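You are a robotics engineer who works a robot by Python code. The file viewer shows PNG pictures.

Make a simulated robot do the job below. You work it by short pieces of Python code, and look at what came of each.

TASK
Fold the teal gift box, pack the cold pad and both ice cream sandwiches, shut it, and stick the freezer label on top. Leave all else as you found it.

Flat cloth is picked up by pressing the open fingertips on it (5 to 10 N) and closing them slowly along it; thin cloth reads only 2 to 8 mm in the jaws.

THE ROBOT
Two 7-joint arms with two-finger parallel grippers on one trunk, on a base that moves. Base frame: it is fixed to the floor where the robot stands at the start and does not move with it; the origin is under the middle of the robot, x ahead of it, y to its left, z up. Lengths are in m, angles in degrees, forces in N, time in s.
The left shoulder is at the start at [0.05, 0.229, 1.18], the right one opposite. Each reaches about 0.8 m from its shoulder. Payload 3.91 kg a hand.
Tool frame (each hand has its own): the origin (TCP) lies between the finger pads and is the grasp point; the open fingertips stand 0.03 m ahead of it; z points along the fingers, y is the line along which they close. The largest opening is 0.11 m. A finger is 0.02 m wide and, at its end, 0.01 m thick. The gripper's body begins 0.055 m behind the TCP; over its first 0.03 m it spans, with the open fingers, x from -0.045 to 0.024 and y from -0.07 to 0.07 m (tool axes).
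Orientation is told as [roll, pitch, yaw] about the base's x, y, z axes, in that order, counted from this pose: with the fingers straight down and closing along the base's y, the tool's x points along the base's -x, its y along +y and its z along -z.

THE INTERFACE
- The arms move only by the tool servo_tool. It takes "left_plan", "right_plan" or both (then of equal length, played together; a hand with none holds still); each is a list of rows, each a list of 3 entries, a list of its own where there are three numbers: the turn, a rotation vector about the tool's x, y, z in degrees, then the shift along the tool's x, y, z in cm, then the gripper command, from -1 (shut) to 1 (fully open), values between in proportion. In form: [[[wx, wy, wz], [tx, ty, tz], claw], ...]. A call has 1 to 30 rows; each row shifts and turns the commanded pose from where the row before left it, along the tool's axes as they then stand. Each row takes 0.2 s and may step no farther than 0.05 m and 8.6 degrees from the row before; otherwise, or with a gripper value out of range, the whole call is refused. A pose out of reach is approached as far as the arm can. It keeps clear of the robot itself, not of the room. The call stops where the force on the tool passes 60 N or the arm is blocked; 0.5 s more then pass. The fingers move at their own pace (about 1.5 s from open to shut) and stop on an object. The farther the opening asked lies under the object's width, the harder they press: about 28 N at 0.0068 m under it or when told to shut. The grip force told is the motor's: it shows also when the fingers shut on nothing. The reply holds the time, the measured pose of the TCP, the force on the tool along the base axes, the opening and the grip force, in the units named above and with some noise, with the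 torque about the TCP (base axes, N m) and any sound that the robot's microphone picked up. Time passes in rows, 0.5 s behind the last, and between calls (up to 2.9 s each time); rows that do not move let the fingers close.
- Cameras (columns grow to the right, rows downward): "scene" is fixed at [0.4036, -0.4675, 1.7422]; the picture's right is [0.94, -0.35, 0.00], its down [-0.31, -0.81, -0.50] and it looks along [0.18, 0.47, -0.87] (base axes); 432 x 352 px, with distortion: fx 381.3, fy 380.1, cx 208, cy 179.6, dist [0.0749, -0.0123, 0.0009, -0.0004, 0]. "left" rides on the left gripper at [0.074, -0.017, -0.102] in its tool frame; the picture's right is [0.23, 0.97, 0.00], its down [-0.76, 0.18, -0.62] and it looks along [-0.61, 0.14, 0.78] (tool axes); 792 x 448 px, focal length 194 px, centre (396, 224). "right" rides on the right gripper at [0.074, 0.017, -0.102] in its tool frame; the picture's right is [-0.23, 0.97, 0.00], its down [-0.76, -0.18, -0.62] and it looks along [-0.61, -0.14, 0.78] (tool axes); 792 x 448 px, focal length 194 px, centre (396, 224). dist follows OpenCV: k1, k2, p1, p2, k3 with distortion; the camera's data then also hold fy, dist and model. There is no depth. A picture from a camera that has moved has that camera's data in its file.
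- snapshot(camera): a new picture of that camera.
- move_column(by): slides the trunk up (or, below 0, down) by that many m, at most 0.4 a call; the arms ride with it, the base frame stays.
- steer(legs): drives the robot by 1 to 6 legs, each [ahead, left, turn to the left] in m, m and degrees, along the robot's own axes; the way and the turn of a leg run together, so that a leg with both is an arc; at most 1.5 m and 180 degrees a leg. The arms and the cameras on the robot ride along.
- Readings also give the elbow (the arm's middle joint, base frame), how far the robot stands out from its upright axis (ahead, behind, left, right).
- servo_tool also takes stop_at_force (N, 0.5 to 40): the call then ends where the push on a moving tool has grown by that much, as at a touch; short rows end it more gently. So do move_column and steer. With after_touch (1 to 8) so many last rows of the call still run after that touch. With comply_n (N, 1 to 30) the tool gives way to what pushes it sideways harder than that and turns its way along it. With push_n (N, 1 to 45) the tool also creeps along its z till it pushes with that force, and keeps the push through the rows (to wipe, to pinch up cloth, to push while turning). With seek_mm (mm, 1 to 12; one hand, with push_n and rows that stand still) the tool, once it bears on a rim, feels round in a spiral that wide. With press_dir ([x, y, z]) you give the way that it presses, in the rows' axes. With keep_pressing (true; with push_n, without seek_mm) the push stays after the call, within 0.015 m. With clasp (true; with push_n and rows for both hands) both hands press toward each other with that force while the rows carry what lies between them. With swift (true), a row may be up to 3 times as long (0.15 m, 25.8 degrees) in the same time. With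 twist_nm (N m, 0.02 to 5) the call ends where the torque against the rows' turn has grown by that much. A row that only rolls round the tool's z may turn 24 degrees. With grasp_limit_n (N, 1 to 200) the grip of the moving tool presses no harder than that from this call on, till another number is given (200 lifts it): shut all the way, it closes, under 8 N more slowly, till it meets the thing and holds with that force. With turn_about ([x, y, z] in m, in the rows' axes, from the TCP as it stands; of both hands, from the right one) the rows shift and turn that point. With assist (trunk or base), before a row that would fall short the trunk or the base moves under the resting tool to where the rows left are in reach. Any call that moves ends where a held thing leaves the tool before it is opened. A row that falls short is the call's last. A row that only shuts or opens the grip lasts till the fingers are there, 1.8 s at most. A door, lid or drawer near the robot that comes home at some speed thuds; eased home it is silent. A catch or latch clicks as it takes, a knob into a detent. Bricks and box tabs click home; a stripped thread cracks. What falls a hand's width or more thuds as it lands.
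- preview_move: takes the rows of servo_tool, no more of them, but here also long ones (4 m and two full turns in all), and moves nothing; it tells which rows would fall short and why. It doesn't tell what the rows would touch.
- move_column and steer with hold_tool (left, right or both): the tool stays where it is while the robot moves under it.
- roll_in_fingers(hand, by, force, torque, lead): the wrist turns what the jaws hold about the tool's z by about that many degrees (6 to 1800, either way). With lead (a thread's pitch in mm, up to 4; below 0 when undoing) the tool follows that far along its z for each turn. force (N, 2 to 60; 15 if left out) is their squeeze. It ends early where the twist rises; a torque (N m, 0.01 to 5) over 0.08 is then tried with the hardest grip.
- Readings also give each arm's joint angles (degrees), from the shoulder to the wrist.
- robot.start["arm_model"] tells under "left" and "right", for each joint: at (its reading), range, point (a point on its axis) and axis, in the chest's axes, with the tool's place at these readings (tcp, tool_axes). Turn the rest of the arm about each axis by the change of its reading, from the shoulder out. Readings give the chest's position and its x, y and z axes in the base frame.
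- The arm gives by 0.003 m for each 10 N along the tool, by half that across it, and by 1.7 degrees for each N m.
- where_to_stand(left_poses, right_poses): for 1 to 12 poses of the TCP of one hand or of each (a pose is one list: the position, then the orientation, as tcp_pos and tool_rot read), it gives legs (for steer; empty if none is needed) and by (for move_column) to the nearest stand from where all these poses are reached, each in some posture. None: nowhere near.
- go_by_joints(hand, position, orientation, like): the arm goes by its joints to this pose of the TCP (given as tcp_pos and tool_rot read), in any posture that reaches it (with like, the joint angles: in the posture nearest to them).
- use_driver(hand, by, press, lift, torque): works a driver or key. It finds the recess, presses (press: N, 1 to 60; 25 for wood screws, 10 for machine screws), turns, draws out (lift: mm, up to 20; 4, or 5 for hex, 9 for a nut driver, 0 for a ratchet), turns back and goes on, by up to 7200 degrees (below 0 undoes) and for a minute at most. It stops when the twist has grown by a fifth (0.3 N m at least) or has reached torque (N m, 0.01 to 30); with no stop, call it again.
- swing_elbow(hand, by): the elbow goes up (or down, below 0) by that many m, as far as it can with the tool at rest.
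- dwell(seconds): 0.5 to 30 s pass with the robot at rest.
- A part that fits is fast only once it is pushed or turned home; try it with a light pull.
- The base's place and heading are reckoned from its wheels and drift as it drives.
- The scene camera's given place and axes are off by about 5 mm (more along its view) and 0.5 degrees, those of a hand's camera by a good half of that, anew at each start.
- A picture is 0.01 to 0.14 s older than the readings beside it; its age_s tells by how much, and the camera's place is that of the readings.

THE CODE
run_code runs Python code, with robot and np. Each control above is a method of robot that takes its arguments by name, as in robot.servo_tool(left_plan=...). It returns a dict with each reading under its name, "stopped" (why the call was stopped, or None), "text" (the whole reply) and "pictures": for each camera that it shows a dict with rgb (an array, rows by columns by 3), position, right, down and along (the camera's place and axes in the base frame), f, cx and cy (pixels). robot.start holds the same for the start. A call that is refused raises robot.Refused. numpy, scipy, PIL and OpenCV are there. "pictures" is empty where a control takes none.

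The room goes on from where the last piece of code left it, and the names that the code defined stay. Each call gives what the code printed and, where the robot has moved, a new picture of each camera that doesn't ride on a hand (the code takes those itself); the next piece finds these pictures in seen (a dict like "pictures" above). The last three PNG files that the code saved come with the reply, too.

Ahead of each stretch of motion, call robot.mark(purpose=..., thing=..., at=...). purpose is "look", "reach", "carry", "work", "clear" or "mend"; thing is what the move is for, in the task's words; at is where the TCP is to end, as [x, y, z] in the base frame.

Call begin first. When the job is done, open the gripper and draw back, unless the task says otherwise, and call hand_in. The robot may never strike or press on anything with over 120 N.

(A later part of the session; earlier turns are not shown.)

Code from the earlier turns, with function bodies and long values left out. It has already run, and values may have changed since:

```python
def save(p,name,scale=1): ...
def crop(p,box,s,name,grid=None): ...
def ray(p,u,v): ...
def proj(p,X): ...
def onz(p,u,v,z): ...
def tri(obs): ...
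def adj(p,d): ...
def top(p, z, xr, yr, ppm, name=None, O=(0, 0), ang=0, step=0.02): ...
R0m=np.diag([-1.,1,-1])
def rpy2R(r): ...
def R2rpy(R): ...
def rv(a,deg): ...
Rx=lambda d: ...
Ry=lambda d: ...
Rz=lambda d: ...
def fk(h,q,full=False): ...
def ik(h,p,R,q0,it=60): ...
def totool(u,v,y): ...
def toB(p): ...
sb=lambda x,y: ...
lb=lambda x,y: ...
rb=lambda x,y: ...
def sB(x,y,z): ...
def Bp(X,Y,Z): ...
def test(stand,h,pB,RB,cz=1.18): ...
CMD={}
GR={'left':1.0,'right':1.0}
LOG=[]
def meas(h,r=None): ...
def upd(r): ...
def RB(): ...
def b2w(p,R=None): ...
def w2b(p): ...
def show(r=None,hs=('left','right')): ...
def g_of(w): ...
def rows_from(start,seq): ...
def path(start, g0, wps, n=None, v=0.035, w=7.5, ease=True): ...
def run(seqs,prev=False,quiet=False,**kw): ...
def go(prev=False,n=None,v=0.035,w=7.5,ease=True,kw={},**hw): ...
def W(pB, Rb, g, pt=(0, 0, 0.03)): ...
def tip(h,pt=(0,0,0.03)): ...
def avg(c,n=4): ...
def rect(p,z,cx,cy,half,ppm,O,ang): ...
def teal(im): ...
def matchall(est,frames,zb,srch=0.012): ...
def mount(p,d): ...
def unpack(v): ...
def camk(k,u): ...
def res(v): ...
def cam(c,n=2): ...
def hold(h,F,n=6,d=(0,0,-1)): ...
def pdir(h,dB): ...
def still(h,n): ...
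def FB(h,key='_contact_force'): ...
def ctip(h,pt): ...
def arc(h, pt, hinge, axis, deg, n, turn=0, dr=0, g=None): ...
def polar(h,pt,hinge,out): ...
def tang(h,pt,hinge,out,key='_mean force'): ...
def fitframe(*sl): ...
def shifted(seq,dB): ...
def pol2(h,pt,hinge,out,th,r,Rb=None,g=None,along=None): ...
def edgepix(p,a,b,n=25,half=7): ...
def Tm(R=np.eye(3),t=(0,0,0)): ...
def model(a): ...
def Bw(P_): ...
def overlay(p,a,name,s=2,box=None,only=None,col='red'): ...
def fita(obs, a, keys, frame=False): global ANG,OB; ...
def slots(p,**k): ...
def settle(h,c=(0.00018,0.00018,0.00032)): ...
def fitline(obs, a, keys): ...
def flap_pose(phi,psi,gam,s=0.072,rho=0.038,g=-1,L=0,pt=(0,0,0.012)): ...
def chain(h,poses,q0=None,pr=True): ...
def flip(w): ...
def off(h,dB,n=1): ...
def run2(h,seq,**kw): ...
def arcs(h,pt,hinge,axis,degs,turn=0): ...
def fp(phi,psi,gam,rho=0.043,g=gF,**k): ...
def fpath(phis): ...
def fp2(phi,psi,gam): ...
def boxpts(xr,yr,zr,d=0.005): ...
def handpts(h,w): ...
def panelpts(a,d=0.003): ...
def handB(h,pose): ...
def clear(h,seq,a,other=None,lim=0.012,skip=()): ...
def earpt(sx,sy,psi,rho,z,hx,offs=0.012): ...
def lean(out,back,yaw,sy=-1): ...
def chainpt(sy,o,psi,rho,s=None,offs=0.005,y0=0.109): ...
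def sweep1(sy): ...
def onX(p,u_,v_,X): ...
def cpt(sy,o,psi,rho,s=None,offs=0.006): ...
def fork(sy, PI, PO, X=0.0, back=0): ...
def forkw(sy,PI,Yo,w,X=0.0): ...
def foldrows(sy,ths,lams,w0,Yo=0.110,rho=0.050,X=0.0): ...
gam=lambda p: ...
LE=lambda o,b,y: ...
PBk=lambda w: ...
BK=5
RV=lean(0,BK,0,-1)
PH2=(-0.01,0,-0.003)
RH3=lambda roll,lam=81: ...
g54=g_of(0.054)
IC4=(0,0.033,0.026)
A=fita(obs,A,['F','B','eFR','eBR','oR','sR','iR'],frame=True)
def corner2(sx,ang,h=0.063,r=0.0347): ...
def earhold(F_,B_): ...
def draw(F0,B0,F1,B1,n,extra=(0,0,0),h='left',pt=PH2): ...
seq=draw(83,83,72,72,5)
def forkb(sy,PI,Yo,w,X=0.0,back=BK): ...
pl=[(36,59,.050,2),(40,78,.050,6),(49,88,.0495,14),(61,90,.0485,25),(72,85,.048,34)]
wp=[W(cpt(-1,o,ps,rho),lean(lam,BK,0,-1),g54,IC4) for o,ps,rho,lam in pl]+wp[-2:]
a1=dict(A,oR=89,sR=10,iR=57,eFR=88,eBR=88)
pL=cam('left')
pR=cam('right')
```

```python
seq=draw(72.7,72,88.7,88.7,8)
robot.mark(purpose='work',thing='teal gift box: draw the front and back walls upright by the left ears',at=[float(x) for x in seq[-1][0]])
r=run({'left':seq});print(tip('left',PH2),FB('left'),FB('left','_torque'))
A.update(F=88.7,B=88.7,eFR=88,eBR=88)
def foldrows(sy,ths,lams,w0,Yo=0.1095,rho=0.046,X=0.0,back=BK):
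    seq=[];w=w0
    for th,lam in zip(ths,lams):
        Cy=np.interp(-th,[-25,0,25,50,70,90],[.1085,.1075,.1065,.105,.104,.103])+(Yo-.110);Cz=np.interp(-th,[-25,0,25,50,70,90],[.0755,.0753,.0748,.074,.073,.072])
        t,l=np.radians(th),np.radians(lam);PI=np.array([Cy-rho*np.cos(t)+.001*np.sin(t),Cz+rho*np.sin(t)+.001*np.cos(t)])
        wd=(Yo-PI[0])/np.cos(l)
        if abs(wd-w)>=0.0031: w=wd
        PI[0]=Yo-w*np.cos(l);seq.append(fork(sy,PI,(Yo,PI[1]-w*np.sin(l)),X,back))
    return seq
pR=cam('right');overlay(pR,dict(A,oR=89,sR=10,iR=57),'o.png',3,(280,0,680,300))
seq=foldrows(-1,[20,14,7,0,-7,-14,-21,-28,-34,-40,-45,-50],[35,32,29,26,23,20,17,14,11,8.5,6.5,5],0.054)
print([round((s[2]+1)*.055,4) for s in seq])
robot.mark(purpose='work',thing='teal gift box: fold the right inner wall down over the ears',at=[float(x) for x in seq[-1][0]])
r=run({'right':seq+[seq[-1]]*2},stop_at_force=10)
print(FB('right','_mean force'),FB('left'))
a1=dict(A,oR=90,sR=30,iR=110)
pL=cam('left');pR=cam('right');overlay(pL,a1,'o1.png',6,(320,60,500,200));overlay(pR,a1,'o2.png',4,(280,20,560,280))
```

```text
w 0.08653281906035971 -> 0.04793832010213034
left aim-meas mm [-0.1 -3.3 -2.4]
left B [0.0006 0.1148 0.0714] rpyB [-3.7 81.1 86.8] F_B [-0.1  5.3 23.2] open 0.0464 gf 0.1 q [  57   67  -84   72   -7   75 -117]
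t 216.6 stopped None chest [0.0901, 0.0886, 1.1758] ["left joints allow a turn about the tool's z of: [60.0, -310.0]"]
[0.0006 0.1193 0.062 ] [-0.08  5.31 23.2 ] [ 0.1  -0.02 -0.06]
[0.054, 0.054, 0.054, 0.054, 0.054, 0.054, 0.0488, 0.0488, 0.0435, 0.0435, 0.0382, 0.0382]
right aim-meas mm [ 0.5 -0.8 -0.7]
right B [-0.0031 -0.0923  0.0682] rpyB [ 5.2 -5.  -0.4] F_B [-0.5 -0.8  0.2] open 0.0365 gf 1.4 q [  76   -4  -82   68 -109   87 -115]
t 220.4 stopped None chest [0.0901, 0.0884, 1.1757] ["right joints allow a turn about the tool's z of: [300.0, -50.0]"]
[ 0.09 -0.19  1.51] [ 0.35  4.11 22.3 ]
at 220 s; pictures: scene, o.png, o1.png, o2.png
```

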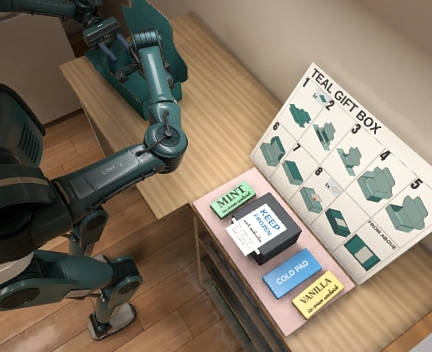

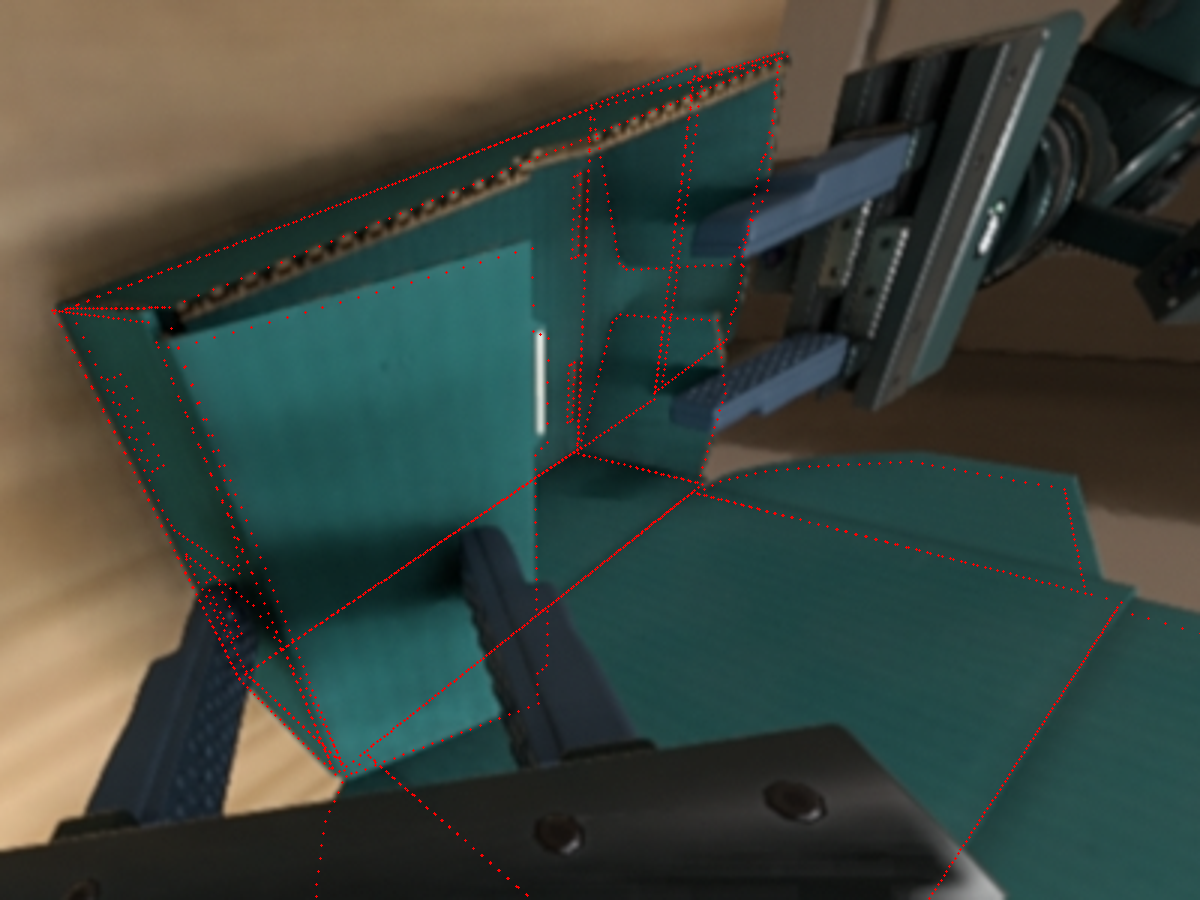

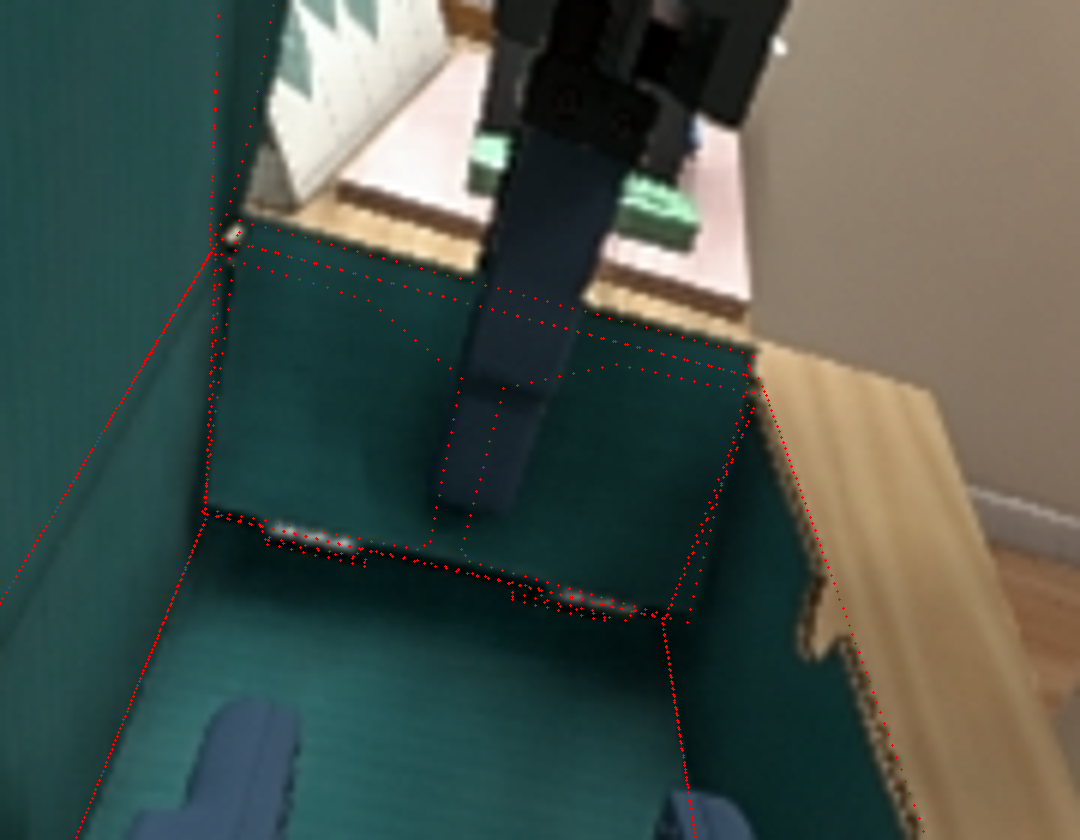

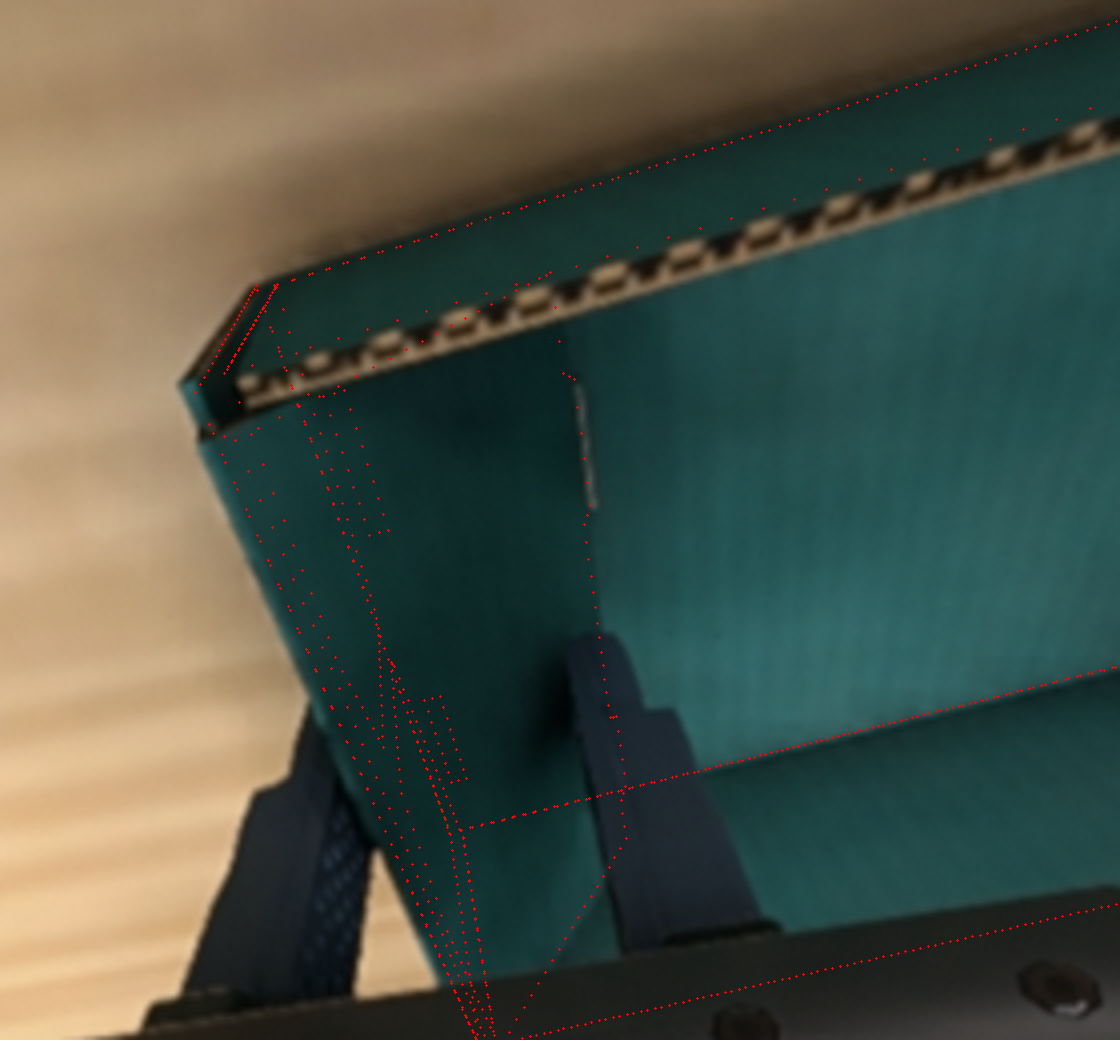

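```python
seq=foldrows(-1,[-56,-62,-68,-74,-79],[4,3,2,1,0],0.0382)
seq+=[W((0,-0.1046,0.029),RV,g_of(0.0095))]
print([round((s[2]+1)*.055,4) for s in seq],[w2b(s[0]+s[1]@[0,0,.03]).round(4) for s in seq])
robot.mark(purpose='work',thing='teal gift box: press the right inner wall against the ears',at=[float(x) for x in seq[-1][0]])
r=run({'right':seq+[seq[-1]]*2},stop_at_force=12)
print(FB('right','_mean force'),FB('right','_torque'),FB('left'))
a1=dict(A,oR=90,sR=55,iR=125)
pL=cam('left');pR=cam('right');overlay(pL,a1,'o1.png',7,(330,80,480,190));crop(gam(pR),(300,40,460,270),4.5,'o2.png');crop(gam(pL),(330,80,480,190),7,'o.png')
```

```text
[0.0319, 0.0281, 0.0241, 0.0198, 0.0162, 0.0095] [array([ 0.    , -0.0936,  0.035 ]), array([ 0.    , -0.0955,  0.0325]), array([ 0.    , -0.0975,  0.0304]), array([-0.    , -0.0996,  0.0287]), array([ 0.    , -0.1014,  0.0276]), array([ 0.    , -0.1046,  0.029 ])]
right aim-meas mm [-0.3 -3.7 -1.5]
right B [-0.0023 -0.1009  0.0604] rpyB [ 0.7 -5.2 -0.1] F_B [1.1 4.1 1.7] open 0.0123 gf 11.0 q [  76   -5  -83   67 -111   89 -116]
t 222.8 stopped None chest [0.0901, 0.0889, 1.1759] ["right joints allow a turn about the tool's z of: [310.0, -50.0]"]
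[0.43 5.85 2.29] [ 0.03 -0.05 -0.02] [ 0.88  3.19 22.3 ]
at 223 s; pictures: scene, o1.png, o2.png, o.png
```

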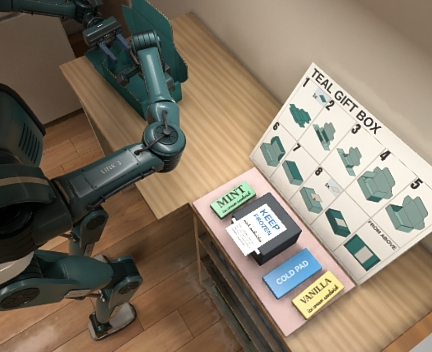

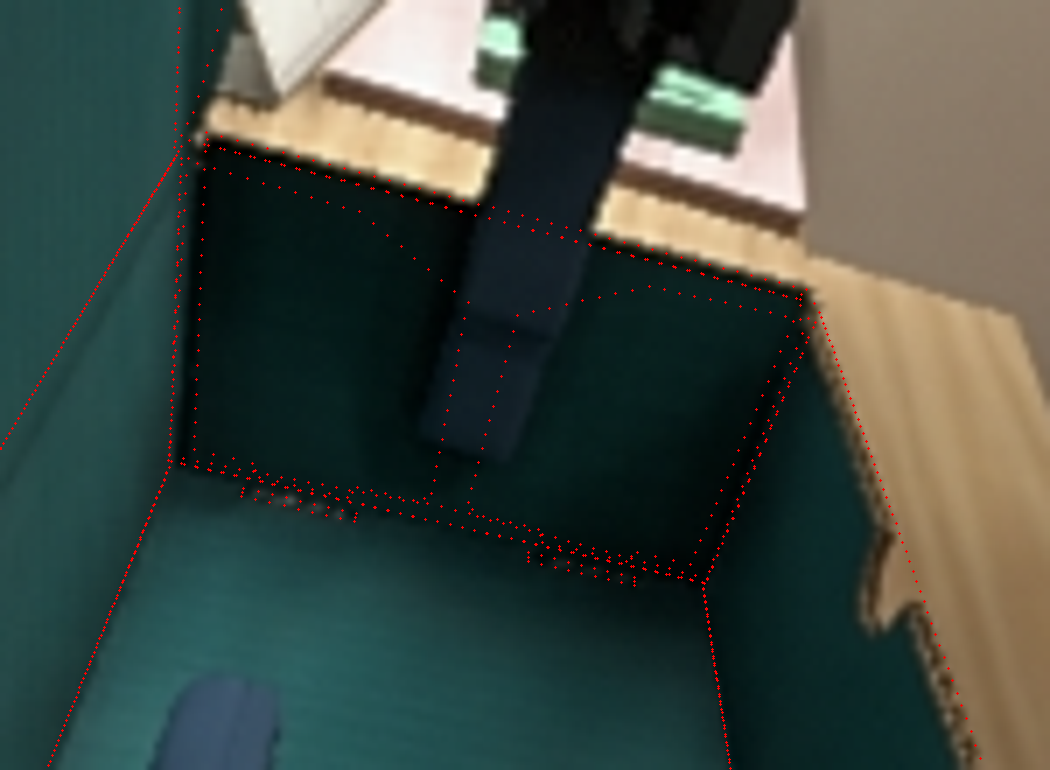

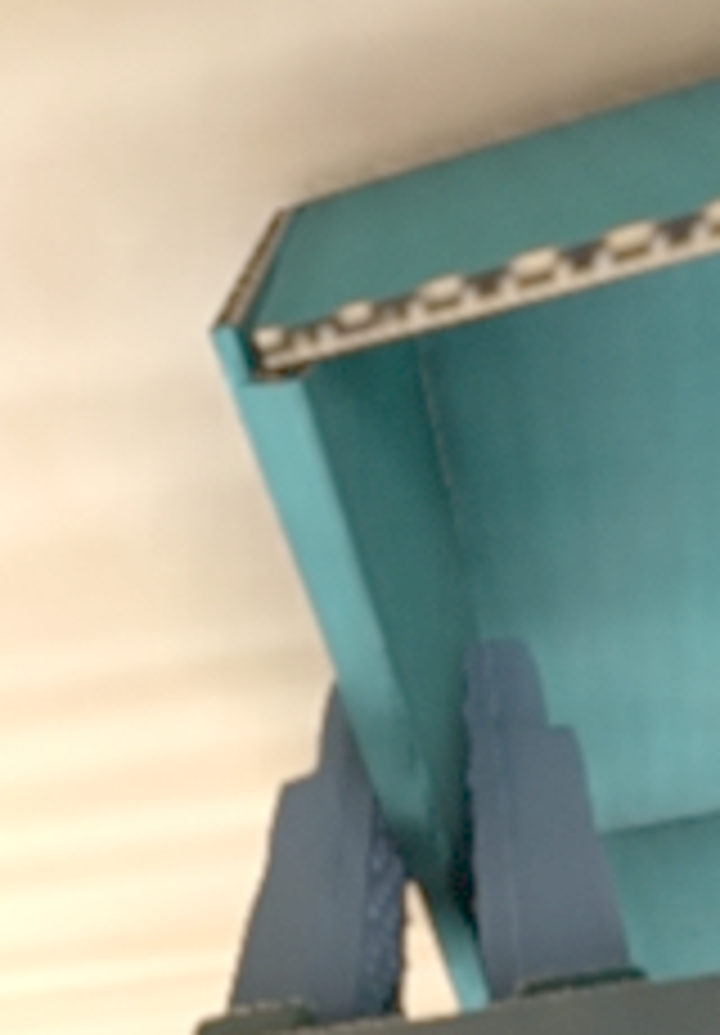

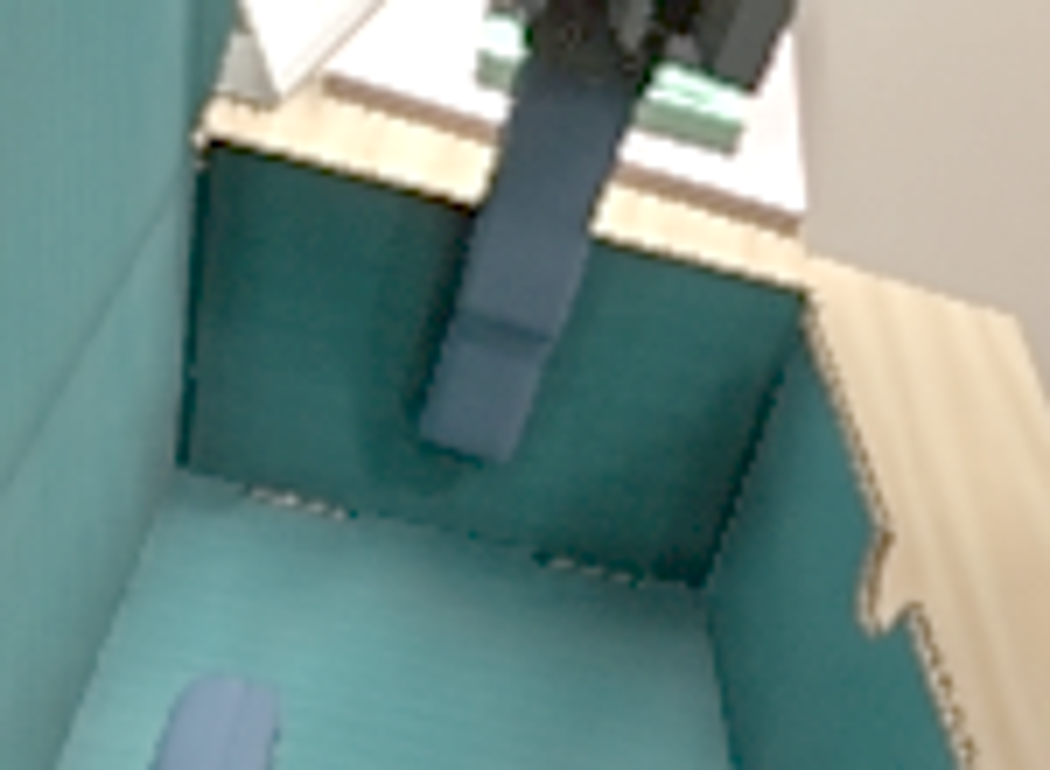

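```python
p,R=CMD['right']
r=run({'right':[(p,R,-1)]*4})
print(FB('right','_mean force'),FB('right','_torque'),FB('left'))
pL=cam('left');pR=cam('right');crop(gam(pR),(300,40,460,270),4.5,'o2.png');crop(gam(pL),(330,80,480,190),7,'o.png')
```

```text
right aim-meas mm [ 0.3 -3.   0.8]
right B [-0.0029 -0.1016  0.0581] rpyB [ 0.1 -4.9 -0. ] F_B [ 0.8  3.9 -0.7] open 0.0082 gf 28.0 q [  76   -6  -83   67 -111   90 -116]
t 225.2 stopped None chest [0.091, 0.0884, 1.1761] ["right joints allow a turn about the tool's z of: [310.0, -50.0]"]
[ 0.25  2.51 -0.12] [-0.23  0.25 -0.06] [ 1.44  2.04 22.3 ]
at 225 s; pictures: scene, o2.png, o.png
```

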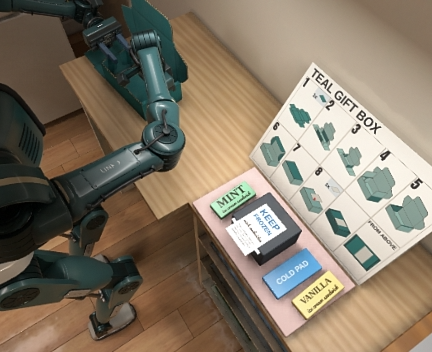

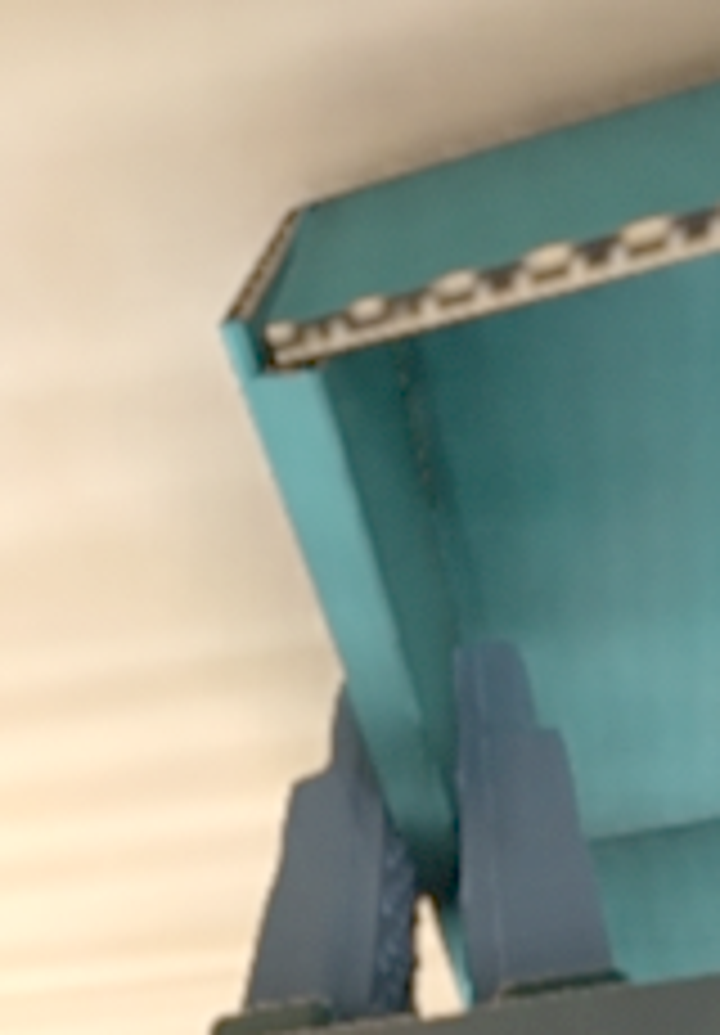

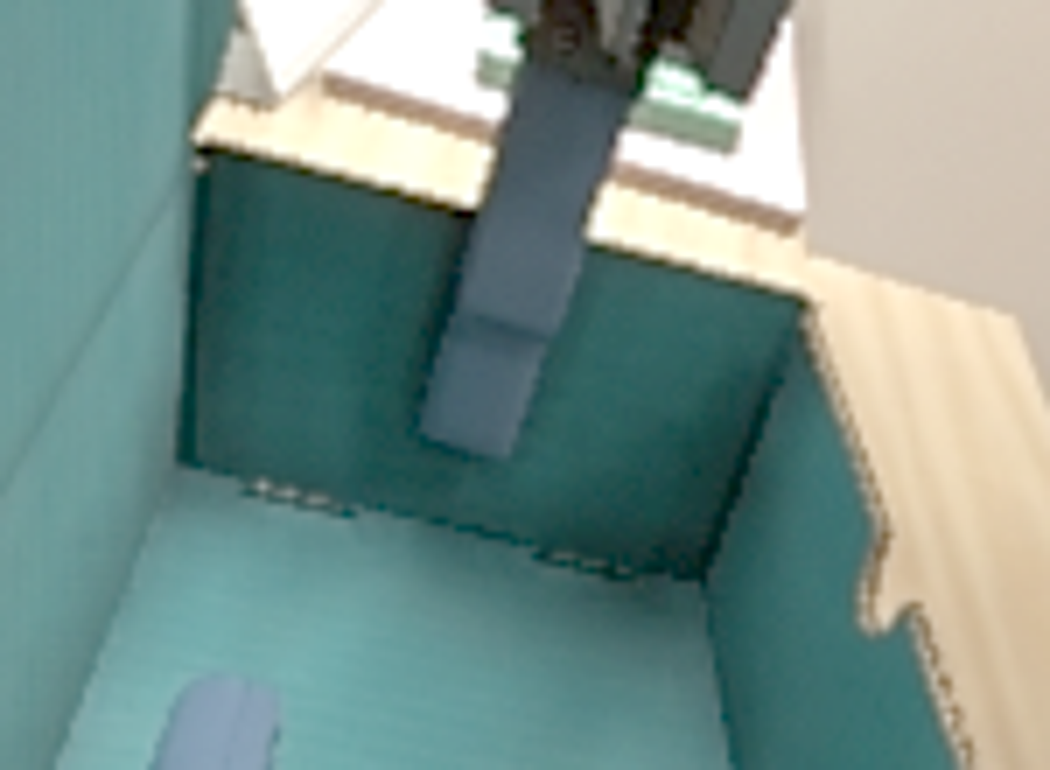

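```python
robot.mark(purpose='work',thing='teal gift box: press the right tabs into their slots',at=[float(x) for x in meas('right')[0]-[0,0,0.003]])
r=run2('right',still('right',7),push_n=36,press_dir=pdir('right',(0,0,-1)),grasp_limit_n=16)
print(r['text'][:400]);print(FB('right','_mean force'),FB('right','_torque'),FB('left'))
pL=cam('left');pR=cam('right');crop(gam(pR),(300,40,460,270),4.5,'o2.png');crop(gam(pL),(330,80,480,190),7,'o.png')
```

```text
right aim-meas mm [-1.1 -3.3 15.2]
right B [-0.0015 -0.1013  0.0437] rpyB [ 0.  -5.6 -0.1] F_B [-0.6 -0.8 24.1] open 0.0091 gf 17.1 q [  74   -6  -84   66 -112   88 -116]
t 227.0 stopped None chest [0.0906, 0.0886, 1.1764] ["right joints allow a turn about the tool's z of: [310.0, -50.0]"]
clock: 227.0
left_tcp_pos: [0.4697, 0.4944, 0.9327]
left_tool_rot: [-4.5, 81.0, 104.9]
left_contact_force: [2.9, 3.1, 19.3]
left_mean force: [2.65, 3.62, 19.51]
left_torque: [0.1, 0.0, -0.07]
left_opening: 0.0467
left_gripper_force: 0.0
left_joint angles: [56.6, 66.8, -83.9, 71.6, -7.3, 75.0, -116.7]
left_elbow: [0.1486, 0.6206, 1.1011]
right_tcp_pos: [0.5385, 0.2909, 0.9042]
right_tool_rot: [0.0,
[-0.88 -0.19 20.82] [-0.39  0.03 -0.06] [ 3.75  1.99 19.3 ]
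at 227 s; pictures: scene, o2.png, o.png
```

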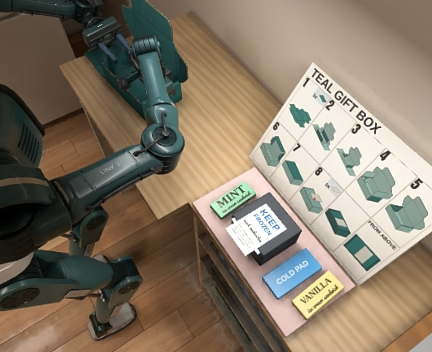

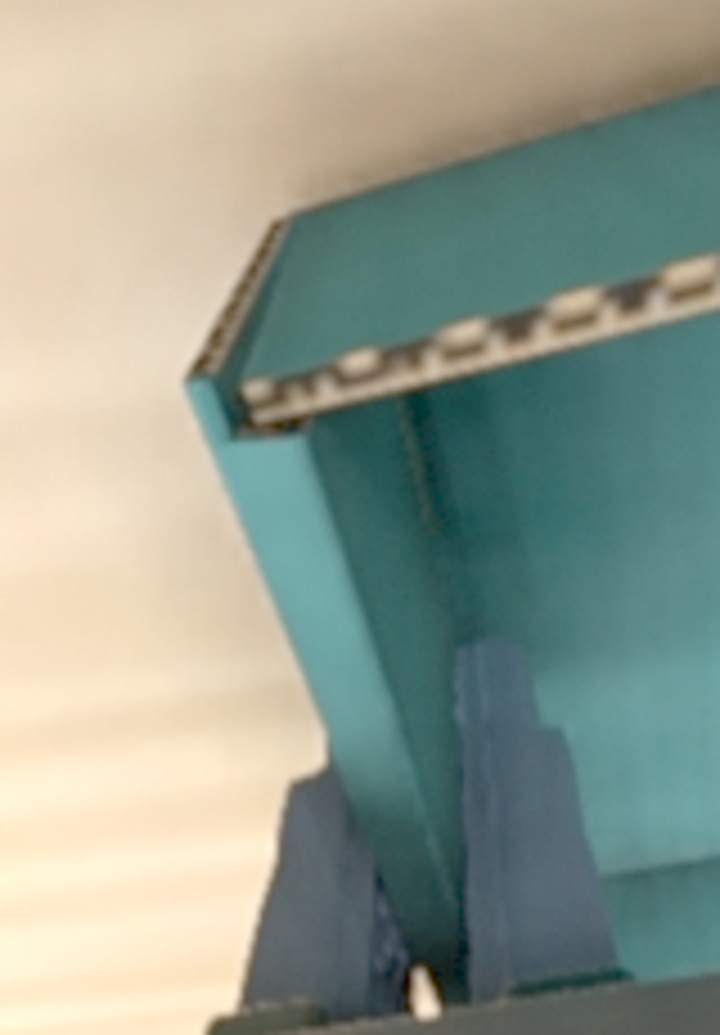

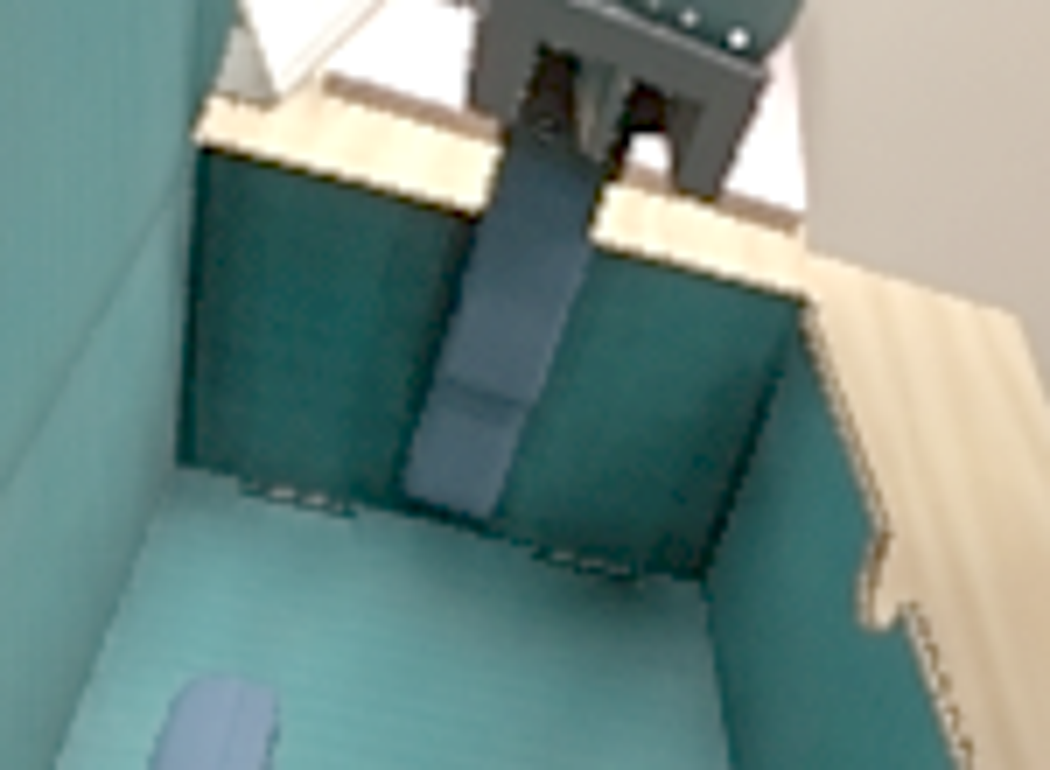

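```python
print(set(k for l in LOG for k in l.keys() if 'left' not in k and 'right' not in k))
print([ (l['clock'],[x for x in l['text'].split('\n') if 'click' in x or 'sound' in x or 'heard' in x]) for l in LOG if 'click' in l['text'] or 'sound' in l['text'] or 'heard' in l['text']])
pR=cam('right',6);pL=cam('left',6)
a1=dict(A,oR=90,sR=88,iR=92,F=90,B=90)
g2=lambda p,k=1.6:dict(p,rgb=(np.clip((p['rgb']/255.)**0.6*k,0,1)*255).astype(np.uint8))
crop(g2(pR),(330,70,430,190),9,'o2.png',grid=10);overlay(g2(pR),a1,'o1.png',9,(330,70,430,190),only=['base','oR','sR','iR','slot-1-1','slot1-1'])
crop(g2(pL),(350,135,440,175),13,'o.png',grid=10)
```

```text
{'robot x, y, heading', 'chest axes', 'stands out', 'clock', 'stopped', 'text', 'chest position'}
[]
at 227 s; pictures: o2.png, o1.png, o.png
```

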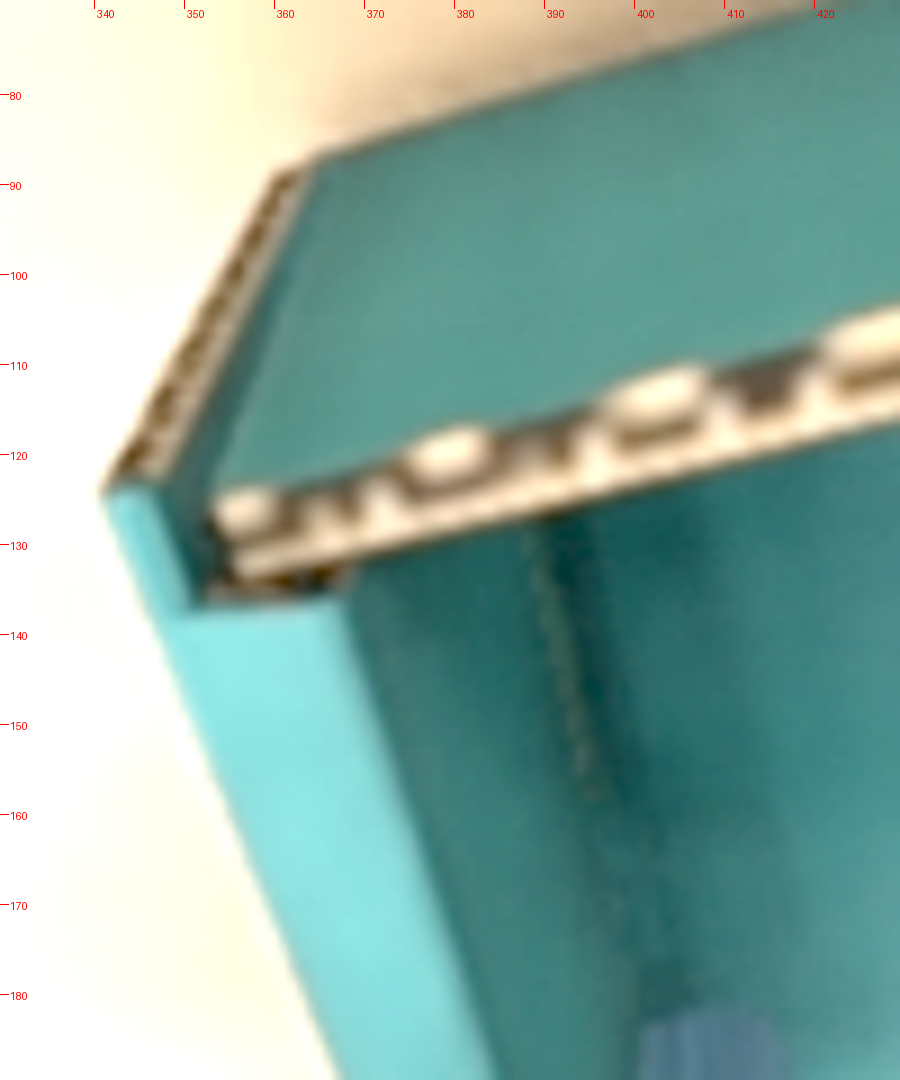

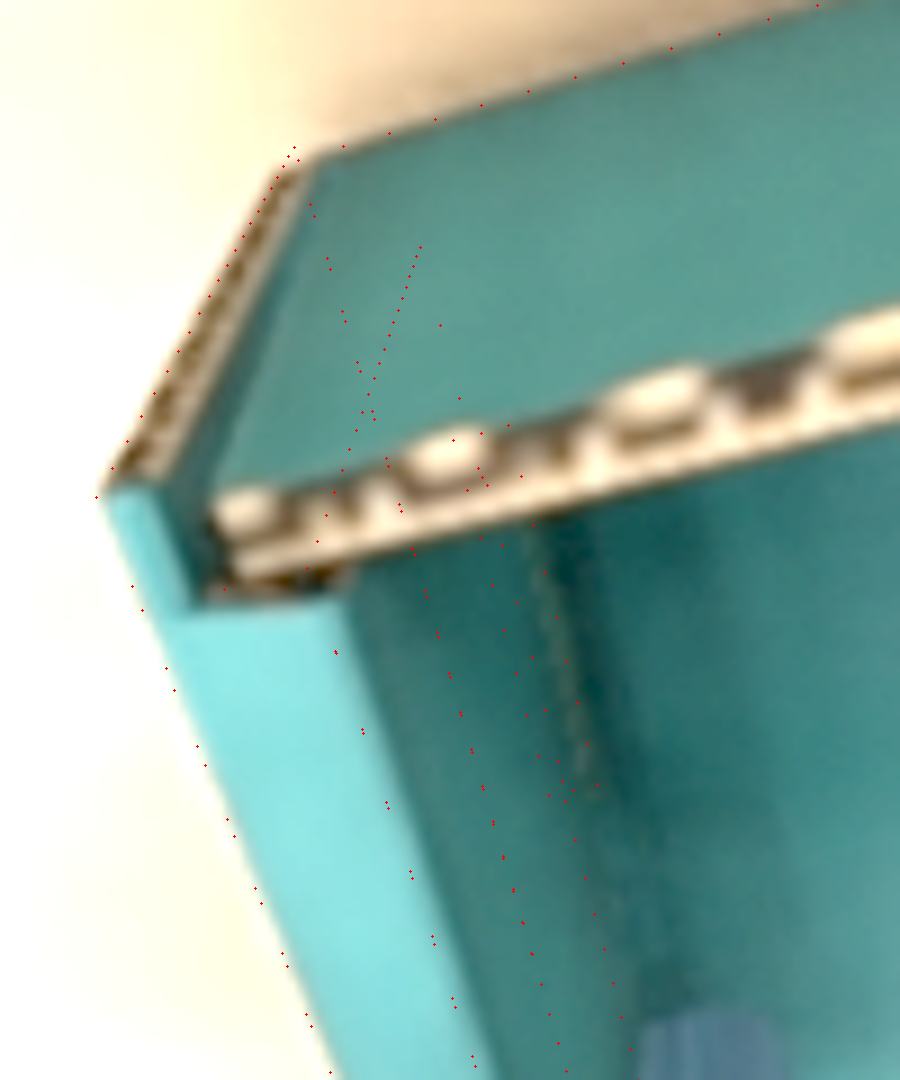

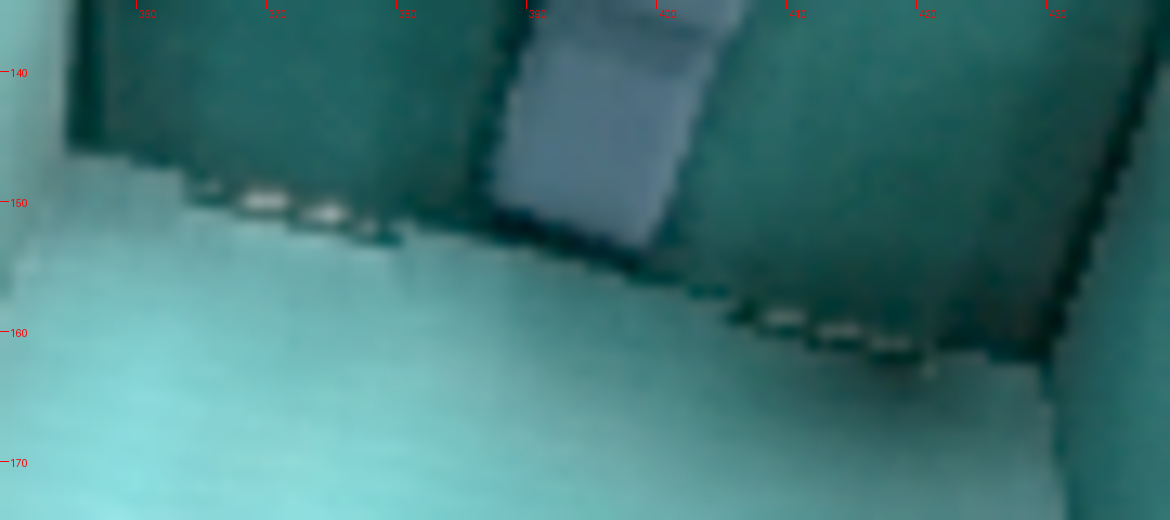

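```python
p,R=CMD['right'];Rb=RB().T@R@R0m;t0=ctip('right')
seq=[(p,R,-1)]+[W(t0+[0,-0.0022*s,-0.0085*s],Rx(-1.5*s)@Rb,-1) for s in(0.25,0.5,0.75,1)]
r=run({'right':seq+[seq[-1]]},grasp_limit_n=200)
print(FB('right'),FB('right','_torque'),FB('left'),tip('right'))
pR=cam('right',4);pL=cam('left',4)
crop(g2(pR),(330,70,430,190),9,'o2.png',grid=10);crop(g2(pL),(350,135,440,175),13,'o.png',grid=10)
```

```text
Traceback (most recent call last):
  File "code110", line 2, in <module>
    p,R=CMD['right'];Rb=RB().T@R@R0m;t0=ctip('right')
                                        ~~~~^^^^^^^^^
TypeError: ctip() missing 1 required positional argument: 'pt'
at 227 s; pictures: none, as the robot has not moved
```

```python
TP=(0,0,0.03)
p,R=CMD['right'];Rb=RB().T@R@R0m;t0=ctip('right',TP)
seq=[(p,R,-1)]+[W(t0+[0,-0.0022*s,-0.0085*s],Rx(-1.5*s)@Rb,-1) for s in(0.25,0.5,0.75,1)]
r=run({'right':seq+[seq[-1]]},grasp_limit_n=200)
print(FB('right'),FB('right','_torque'),FB('left'),tip('right'))
pR=cam('right',4);pL=cam('left',4)
crop(g2(pR),(330,70,430,190),9,'o2.png',grid=10);crop(g2(pL),(350,135,440,175),13,'o.png',grid=10)
```

```text
right aim-meas mm [  0.4  -1.3 -15.8]
right B [-0.0015 -0.1013  0.0433] rpyB [-0.3 -5.7  0.1] F_B [-3.4 -2.2 39.4] open 0.0086 gf 27.6 q [  74   -6  -84   65 -112   88 -116]
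t 228.3 stopped None chest [0.0885, 0.0886, 1.177] ["right joints allow a turn about the tool's z of: [310.0, -50.0]"]
[-3.4  -2.21 39.4 ] [ 0.11  0.14 -0.06] [ 5.71  1.85 17.8 ] [ 0.0014 -0.1014  0.0134]
at 228 s; pictures: scene, o2.png, o.png
```

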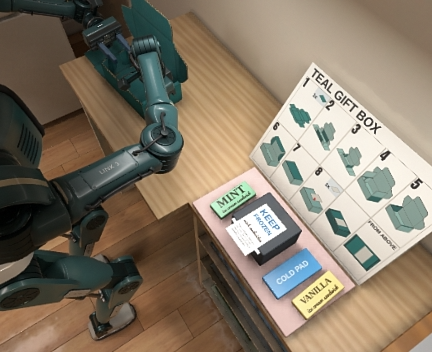

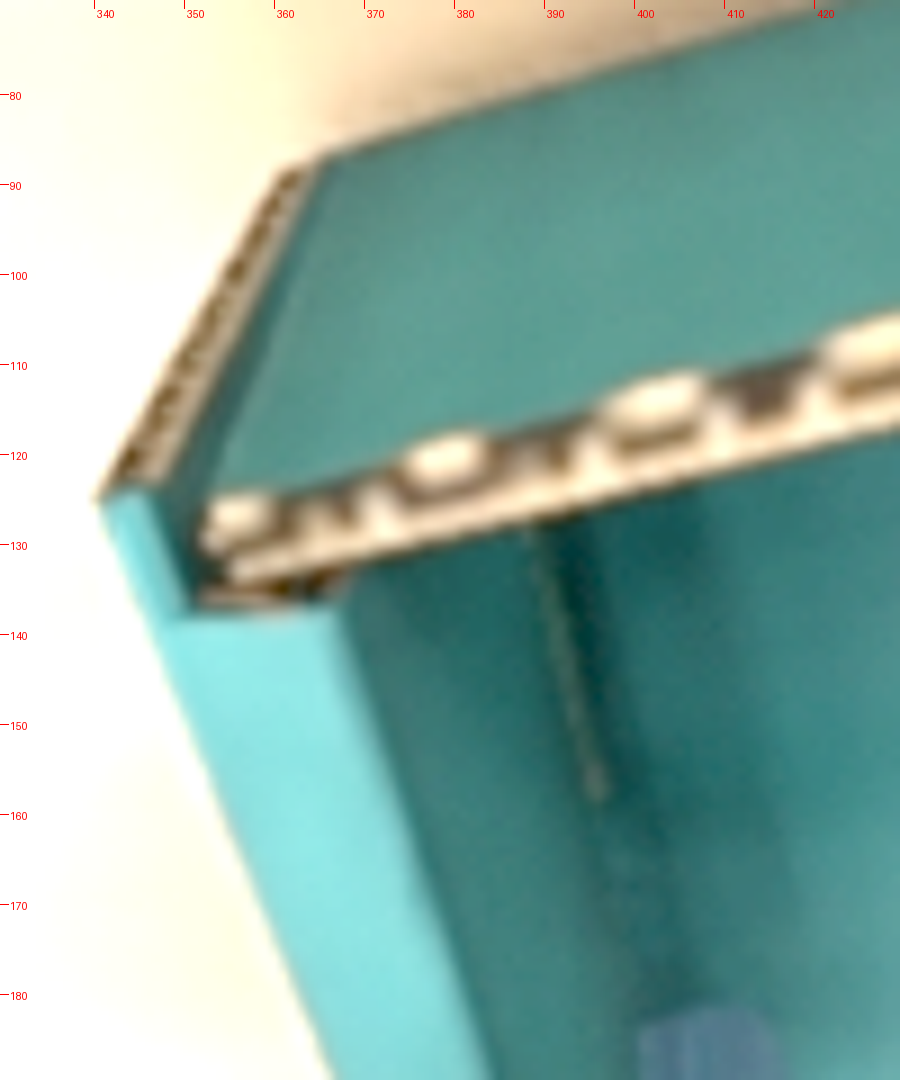

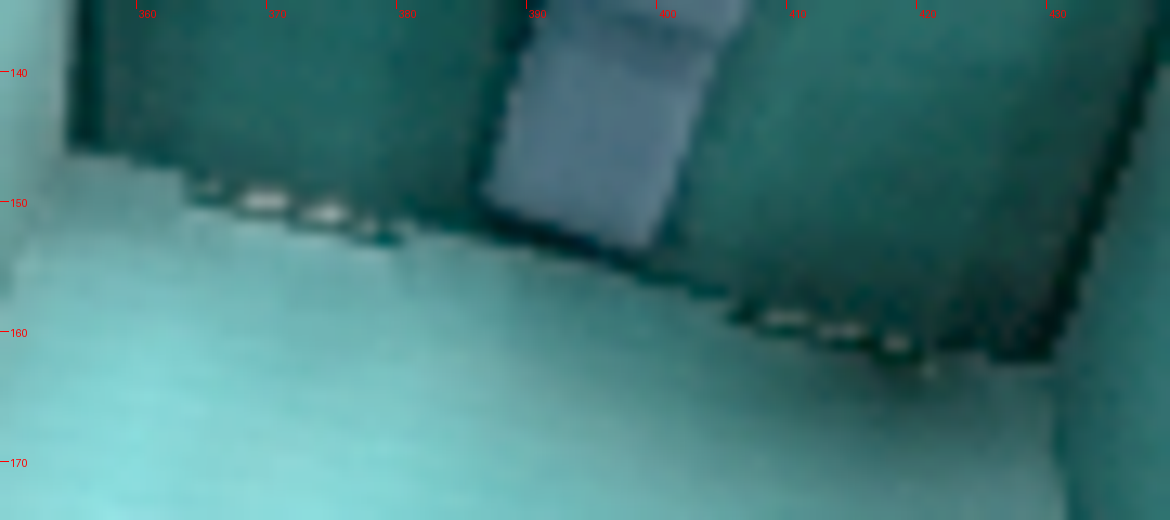

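```python
p,R=CMD['right'];Rb=RB().T@R@R0m;PV=(0,0,-0.018);t0=ctip('right',PV);print(t0)
seq=[W(t0+[0.0008*s,0.0005*s,0.006*min(1,2*s)],Rx(-5.5*s)@Rb,-1,PV) for s in(0.25,0.5,0.75,1)]
r=run({'right':seq+[seq[-1]]*2},grasp_limit_n=21)
print(FB('right'),FB('right','_torque'),FB('left'),tip('right'))
pR=cam('right',4);pL=cam('left',4)
crop(g2(pR),(330,70,430,190),9,'o2.png',grid=10);crop(g2(pL),(350,135,440,175),13,'o.png',grid=10)
```

```text
[-0.0029 -0.1021  0.0454]
right aim-meas mm [  1.9  -1.2 -10.2]
right B [-0.0022 -0.1025  0.0438] rpyB [-3.4 -5.7  0.7] F_B [-5.  -2.3 25.5] open 0.0109 gf 27.8 q [  75   -8  -86   63 -112   90 -116]
t 229.6 stopped None chest [0.0904, 0.0875, 1.1772] ["right joints allow a turn about the tool's z of: [300.0, -50.0]"]
[-5.02 -2.3  25.5 ] [ 1.54  0.02 -0.07] [ 4.8   2.58 18.4 ] [ 0.0008 -0.1043  0.014 ]
at 230 s; pictures: scene, o2.png, o.png
```

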